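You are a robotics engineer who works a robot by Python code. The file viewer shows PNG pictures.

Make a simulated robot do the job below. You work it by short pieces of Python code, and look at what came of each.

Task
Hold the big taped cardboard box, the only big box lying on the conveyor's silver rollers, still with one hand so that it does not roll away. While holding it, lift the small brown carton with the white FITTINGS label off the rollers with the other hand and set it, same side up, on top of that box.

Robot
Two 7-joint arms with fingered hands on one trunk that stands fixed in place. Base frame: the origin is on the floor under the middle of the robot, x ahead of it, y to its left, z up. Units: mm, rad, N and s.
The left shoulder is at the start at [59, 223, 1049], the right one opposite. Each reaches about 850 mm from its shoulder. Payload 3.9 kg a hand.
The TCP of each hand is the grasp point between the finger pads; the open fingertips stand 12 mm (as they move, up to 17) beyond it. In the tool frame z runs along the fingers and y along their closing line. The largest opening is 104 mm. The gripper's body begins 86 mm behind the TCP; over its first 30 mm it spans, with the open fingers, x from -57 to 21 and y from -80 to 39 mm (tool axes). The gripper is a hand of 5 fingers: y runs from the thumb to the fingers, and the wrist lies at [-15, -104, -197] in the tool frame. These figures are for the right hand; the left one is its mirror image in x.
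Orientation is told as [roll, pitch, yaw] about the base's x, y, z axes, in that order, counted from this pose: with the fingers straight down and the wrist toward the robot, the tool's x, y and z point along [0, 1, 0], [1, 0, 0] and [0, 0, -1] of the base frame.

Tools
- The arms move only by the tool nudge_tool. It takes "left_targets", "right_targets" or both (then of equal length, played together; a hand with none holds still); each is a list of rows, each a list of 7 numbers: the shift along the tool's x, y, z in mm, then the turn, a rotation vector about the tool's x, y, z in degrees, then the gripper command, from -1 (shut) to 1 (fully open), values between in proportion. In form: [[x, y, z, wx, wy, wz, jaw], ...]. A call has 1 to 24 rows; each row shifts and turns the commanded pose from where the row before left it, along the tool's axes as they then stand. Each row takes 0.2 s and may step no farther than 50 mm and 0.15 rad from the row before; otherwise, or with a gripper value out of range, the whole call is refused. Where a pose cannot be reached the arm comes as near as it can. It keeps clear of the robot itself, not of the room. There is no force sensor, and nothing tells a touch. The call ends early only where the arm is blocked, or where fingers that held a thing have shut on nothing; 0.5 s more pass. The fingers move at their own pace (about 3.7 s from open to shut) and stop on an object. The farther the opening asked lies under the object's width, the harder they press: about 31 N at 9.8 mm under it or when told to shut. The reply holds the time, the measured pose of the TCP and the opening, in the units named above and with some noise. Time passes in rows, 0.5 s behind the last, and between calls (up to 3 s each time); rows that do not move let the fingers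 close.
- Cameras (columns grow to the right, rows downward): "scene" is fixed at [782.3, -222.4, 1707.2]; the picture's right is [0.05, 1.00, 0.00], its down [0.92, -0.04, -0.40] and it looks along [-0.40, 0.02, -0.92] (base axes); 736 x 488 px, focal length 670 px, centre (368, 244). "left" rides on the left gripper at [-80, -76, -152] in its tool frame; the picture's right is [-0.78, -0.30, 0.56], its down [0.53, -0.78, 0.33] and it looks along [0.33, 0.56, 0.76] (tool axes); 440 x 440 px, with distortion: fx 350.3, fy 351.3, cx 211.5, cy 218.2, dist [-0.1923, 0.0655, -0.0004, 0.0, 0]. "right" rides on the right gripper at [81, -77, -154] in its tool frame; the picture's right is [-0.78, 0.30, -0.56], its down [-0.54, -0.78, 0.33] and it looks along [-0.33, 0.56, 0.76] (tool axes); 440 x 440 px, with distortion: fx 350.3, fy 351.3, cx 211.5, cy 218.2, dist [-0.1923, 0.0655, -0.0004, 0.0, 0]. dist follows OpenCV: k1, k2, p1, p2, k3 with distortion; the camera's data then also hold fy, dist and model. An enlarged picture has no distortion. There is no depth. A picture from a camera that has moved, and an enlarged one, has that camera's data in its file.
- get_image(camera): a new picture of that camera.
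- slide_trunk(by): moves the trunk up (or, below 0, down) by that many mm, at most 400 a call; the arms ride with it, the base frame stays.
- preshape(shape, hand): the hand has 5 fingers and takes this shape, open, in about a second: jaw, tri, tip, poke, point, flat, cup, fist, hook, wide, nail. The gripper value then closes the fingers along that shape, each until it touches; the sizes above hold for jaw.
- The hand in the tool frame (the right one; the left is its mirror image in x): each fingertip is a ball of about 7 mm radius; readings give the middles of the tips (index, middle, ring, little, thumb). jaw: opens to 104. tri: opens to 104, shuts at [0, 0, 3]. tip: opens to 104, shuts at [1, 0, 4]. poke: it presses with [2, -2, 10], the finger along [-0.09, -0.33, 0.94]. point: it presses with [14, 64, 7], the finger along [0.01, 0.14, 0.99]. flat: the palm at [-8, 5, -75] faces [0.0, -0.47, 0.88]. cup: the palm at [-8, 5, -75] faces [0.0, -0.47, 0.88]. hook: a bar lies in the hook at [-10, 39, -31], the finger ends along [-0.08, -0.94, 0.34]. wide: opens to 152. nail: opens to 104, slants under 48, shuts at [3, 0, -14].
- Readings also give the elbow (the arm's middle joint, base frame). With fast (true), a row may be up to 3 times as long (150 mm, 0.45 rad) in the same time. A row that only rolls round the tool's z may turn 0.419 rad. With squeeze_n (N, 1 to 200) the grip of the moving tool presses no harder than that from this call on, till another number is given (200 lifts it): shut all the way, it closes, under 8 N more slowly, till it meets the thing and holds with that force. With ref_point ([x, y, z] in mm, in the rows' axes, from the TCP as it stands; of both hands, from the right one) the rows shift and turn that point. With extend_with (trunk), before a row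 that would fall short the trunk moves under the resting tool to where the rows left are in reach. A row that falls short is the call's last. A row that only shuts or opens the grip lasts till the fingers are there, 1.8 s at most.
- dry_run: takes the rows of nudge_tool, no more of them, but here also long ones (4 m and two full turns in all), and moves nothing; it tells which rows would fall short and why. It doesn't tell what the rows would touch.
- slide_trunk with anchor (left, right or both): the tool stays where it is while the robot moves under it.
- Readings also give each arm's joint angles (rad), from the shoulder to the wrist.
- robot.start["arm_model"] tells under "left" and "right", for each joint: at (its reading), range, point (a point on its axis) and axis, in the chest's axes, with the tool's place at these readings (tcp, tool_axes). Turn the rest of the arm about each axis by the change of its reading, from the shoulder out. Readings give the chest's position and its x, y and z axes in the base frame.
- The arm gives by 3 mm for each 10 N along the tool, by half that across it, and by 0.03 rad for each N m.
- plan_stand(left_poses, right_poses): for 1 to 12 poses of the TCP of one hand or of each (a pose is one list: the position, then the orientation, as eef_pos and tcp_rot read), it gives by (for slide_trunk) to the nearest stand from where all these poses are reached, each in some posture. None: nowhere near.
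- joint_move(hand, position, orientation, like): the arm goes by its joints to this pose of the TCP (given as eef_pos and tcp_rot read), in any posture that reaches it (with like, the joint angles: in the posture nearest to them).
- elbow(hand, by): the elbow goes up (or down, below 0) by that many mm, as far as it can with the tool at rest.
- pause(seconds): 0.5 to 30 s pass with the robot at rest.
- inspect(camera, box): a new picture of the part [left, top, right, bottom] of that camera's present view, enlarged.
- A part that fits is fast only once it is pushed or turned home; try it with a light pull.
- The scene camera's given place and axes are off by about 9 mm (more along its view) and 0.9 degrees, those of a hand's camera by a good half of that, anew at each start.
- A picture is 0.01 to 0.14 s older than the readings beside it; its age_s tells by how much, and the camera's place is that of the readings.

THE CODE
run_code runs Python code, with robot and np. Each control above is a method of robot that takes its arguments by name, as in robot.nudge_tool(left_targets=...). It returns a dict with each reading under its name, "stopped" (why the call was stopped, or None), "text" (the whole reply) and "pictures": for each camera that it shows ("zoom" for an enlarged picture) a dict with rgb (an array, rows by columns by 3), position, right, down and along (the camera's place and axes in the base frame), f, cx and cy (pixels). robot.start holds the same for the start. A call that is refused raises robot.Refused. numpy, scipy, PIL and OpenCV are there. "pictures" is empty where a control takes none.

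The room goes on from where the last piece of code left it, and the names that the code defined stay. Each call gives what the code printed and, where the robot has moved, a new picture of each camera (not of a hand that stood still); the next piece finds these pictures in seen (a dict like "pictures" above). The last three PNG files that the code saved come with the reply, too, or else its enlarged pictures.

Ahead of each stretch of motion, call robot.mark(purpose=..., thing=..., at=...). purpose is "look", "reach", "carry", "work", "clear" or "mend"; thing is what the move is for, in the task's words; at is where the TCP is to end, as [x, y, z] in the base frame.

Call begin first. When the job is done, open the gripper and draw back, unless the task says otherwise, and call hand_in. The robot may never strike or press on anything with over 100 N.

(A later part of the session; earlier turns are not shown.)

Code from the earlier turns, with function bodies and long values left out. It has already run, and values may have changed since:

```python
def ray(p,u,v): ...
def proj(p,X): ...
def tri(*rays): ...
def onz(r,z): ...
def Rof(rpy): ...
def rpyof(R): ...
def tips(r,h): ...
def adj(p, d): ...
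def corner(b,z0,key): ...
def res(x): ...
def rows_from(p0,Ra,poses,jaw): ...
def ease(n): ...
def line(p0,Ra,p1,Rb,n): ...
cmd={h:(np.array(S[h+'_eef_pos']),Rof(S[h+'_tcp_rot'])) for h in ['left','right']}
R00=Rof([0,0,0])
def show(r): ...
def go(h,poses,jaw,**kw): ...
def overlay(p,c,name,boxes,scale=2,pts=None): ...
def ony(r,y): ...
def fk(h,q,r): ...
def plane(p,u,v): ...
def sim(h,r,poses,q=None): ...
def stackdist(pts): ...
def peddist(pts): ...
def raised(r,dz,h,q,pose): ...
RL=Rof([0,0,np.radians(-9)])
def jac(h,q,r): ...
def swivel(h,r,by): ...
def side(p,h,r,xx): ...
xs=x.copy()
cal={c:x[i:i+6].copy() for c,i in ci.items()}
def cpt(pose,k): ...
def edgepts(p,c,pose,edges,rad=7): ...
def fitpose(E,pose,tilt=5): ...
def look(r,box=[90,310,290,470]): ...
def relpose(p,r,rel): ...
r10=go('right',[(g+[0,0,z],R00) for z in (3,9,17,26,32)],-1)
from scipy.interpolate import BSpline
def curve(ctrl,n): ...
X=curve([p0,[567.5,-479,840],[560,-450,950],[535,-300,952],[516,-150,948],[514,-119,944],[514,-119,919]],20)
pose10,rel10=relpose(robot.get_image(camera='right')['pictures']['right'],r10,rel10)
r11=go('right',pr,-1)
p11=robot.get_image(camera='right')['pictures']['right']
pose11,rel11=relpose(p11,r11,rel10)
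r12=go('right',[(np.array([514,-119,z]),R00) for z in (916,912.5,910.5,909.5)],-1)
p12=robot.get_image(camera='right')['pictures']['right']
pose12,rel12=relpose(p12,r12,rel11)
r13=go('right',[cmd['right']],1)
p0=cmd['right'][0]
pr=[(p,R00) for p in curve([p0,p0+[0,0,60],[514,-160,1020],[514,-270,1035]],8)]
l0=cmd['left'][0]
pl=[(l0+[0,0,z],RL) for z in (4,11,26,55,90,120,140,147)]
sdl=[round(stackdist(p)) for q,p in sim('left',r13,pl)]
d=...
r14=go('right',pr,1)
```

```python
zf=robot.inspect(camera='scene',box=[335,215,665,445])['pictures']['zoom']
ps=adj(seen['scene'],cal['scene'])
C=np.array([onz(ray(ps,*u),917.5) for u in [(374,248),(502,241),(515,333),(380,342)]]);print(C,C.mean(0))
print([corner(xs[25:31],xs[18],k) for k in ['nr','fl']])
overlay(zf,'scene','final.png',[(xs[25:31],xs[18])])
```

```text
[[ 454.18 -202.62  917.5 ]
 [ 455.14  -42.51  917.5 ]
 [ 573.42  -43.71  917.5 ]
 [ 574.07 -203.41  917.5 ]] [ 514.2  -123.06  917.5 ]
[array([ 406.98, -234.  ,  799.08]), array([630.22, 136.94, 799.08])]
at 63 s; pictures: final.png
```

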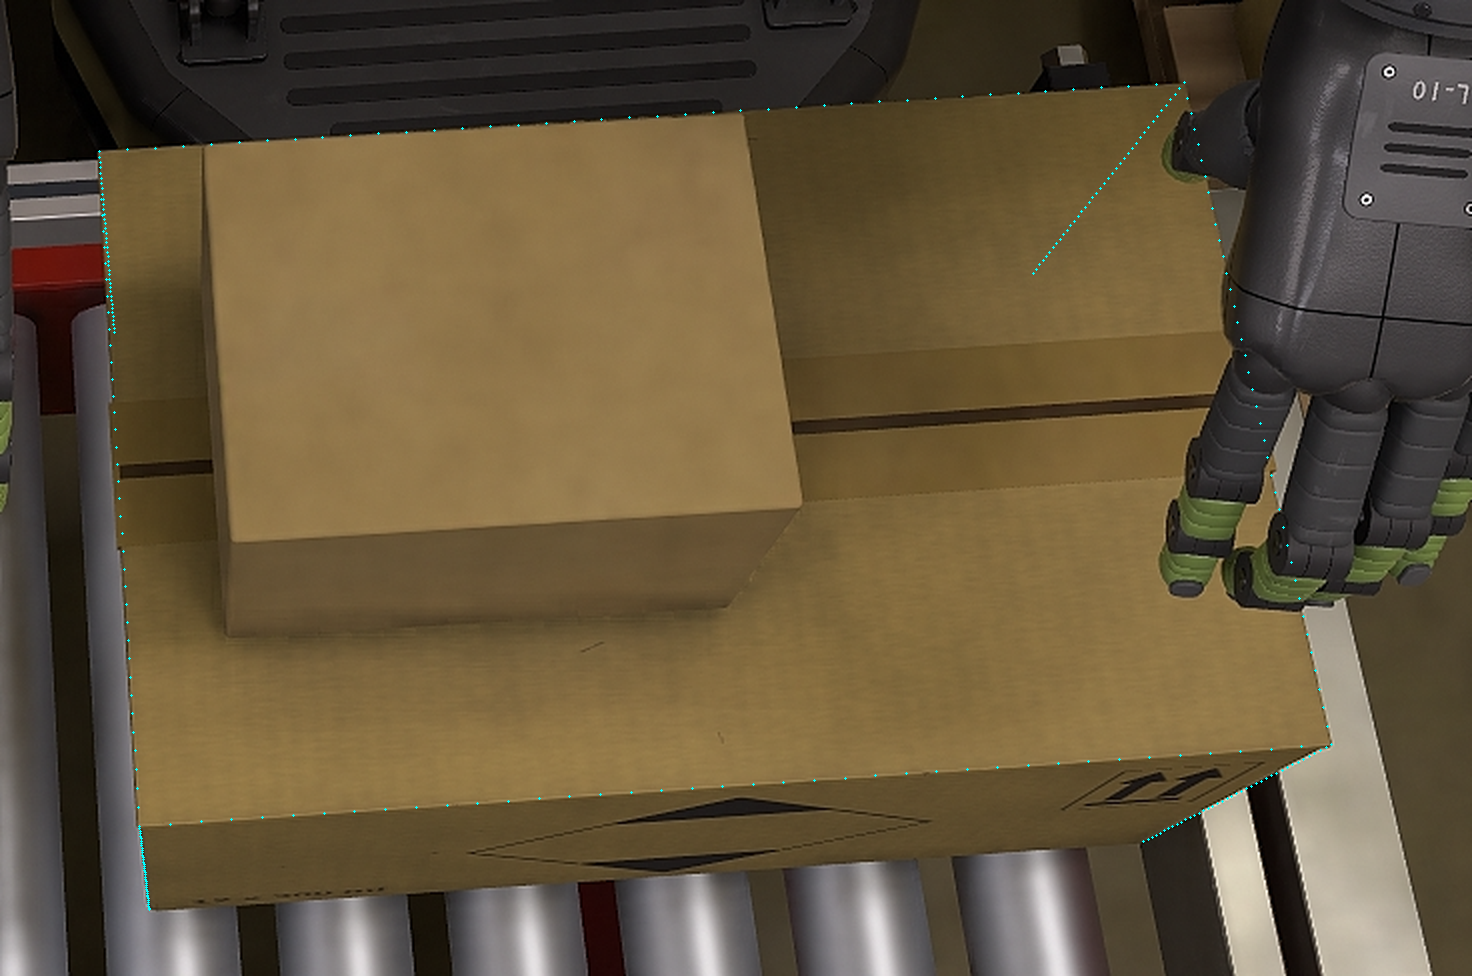

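Request:
hand_in()

```text
Handed in.
```

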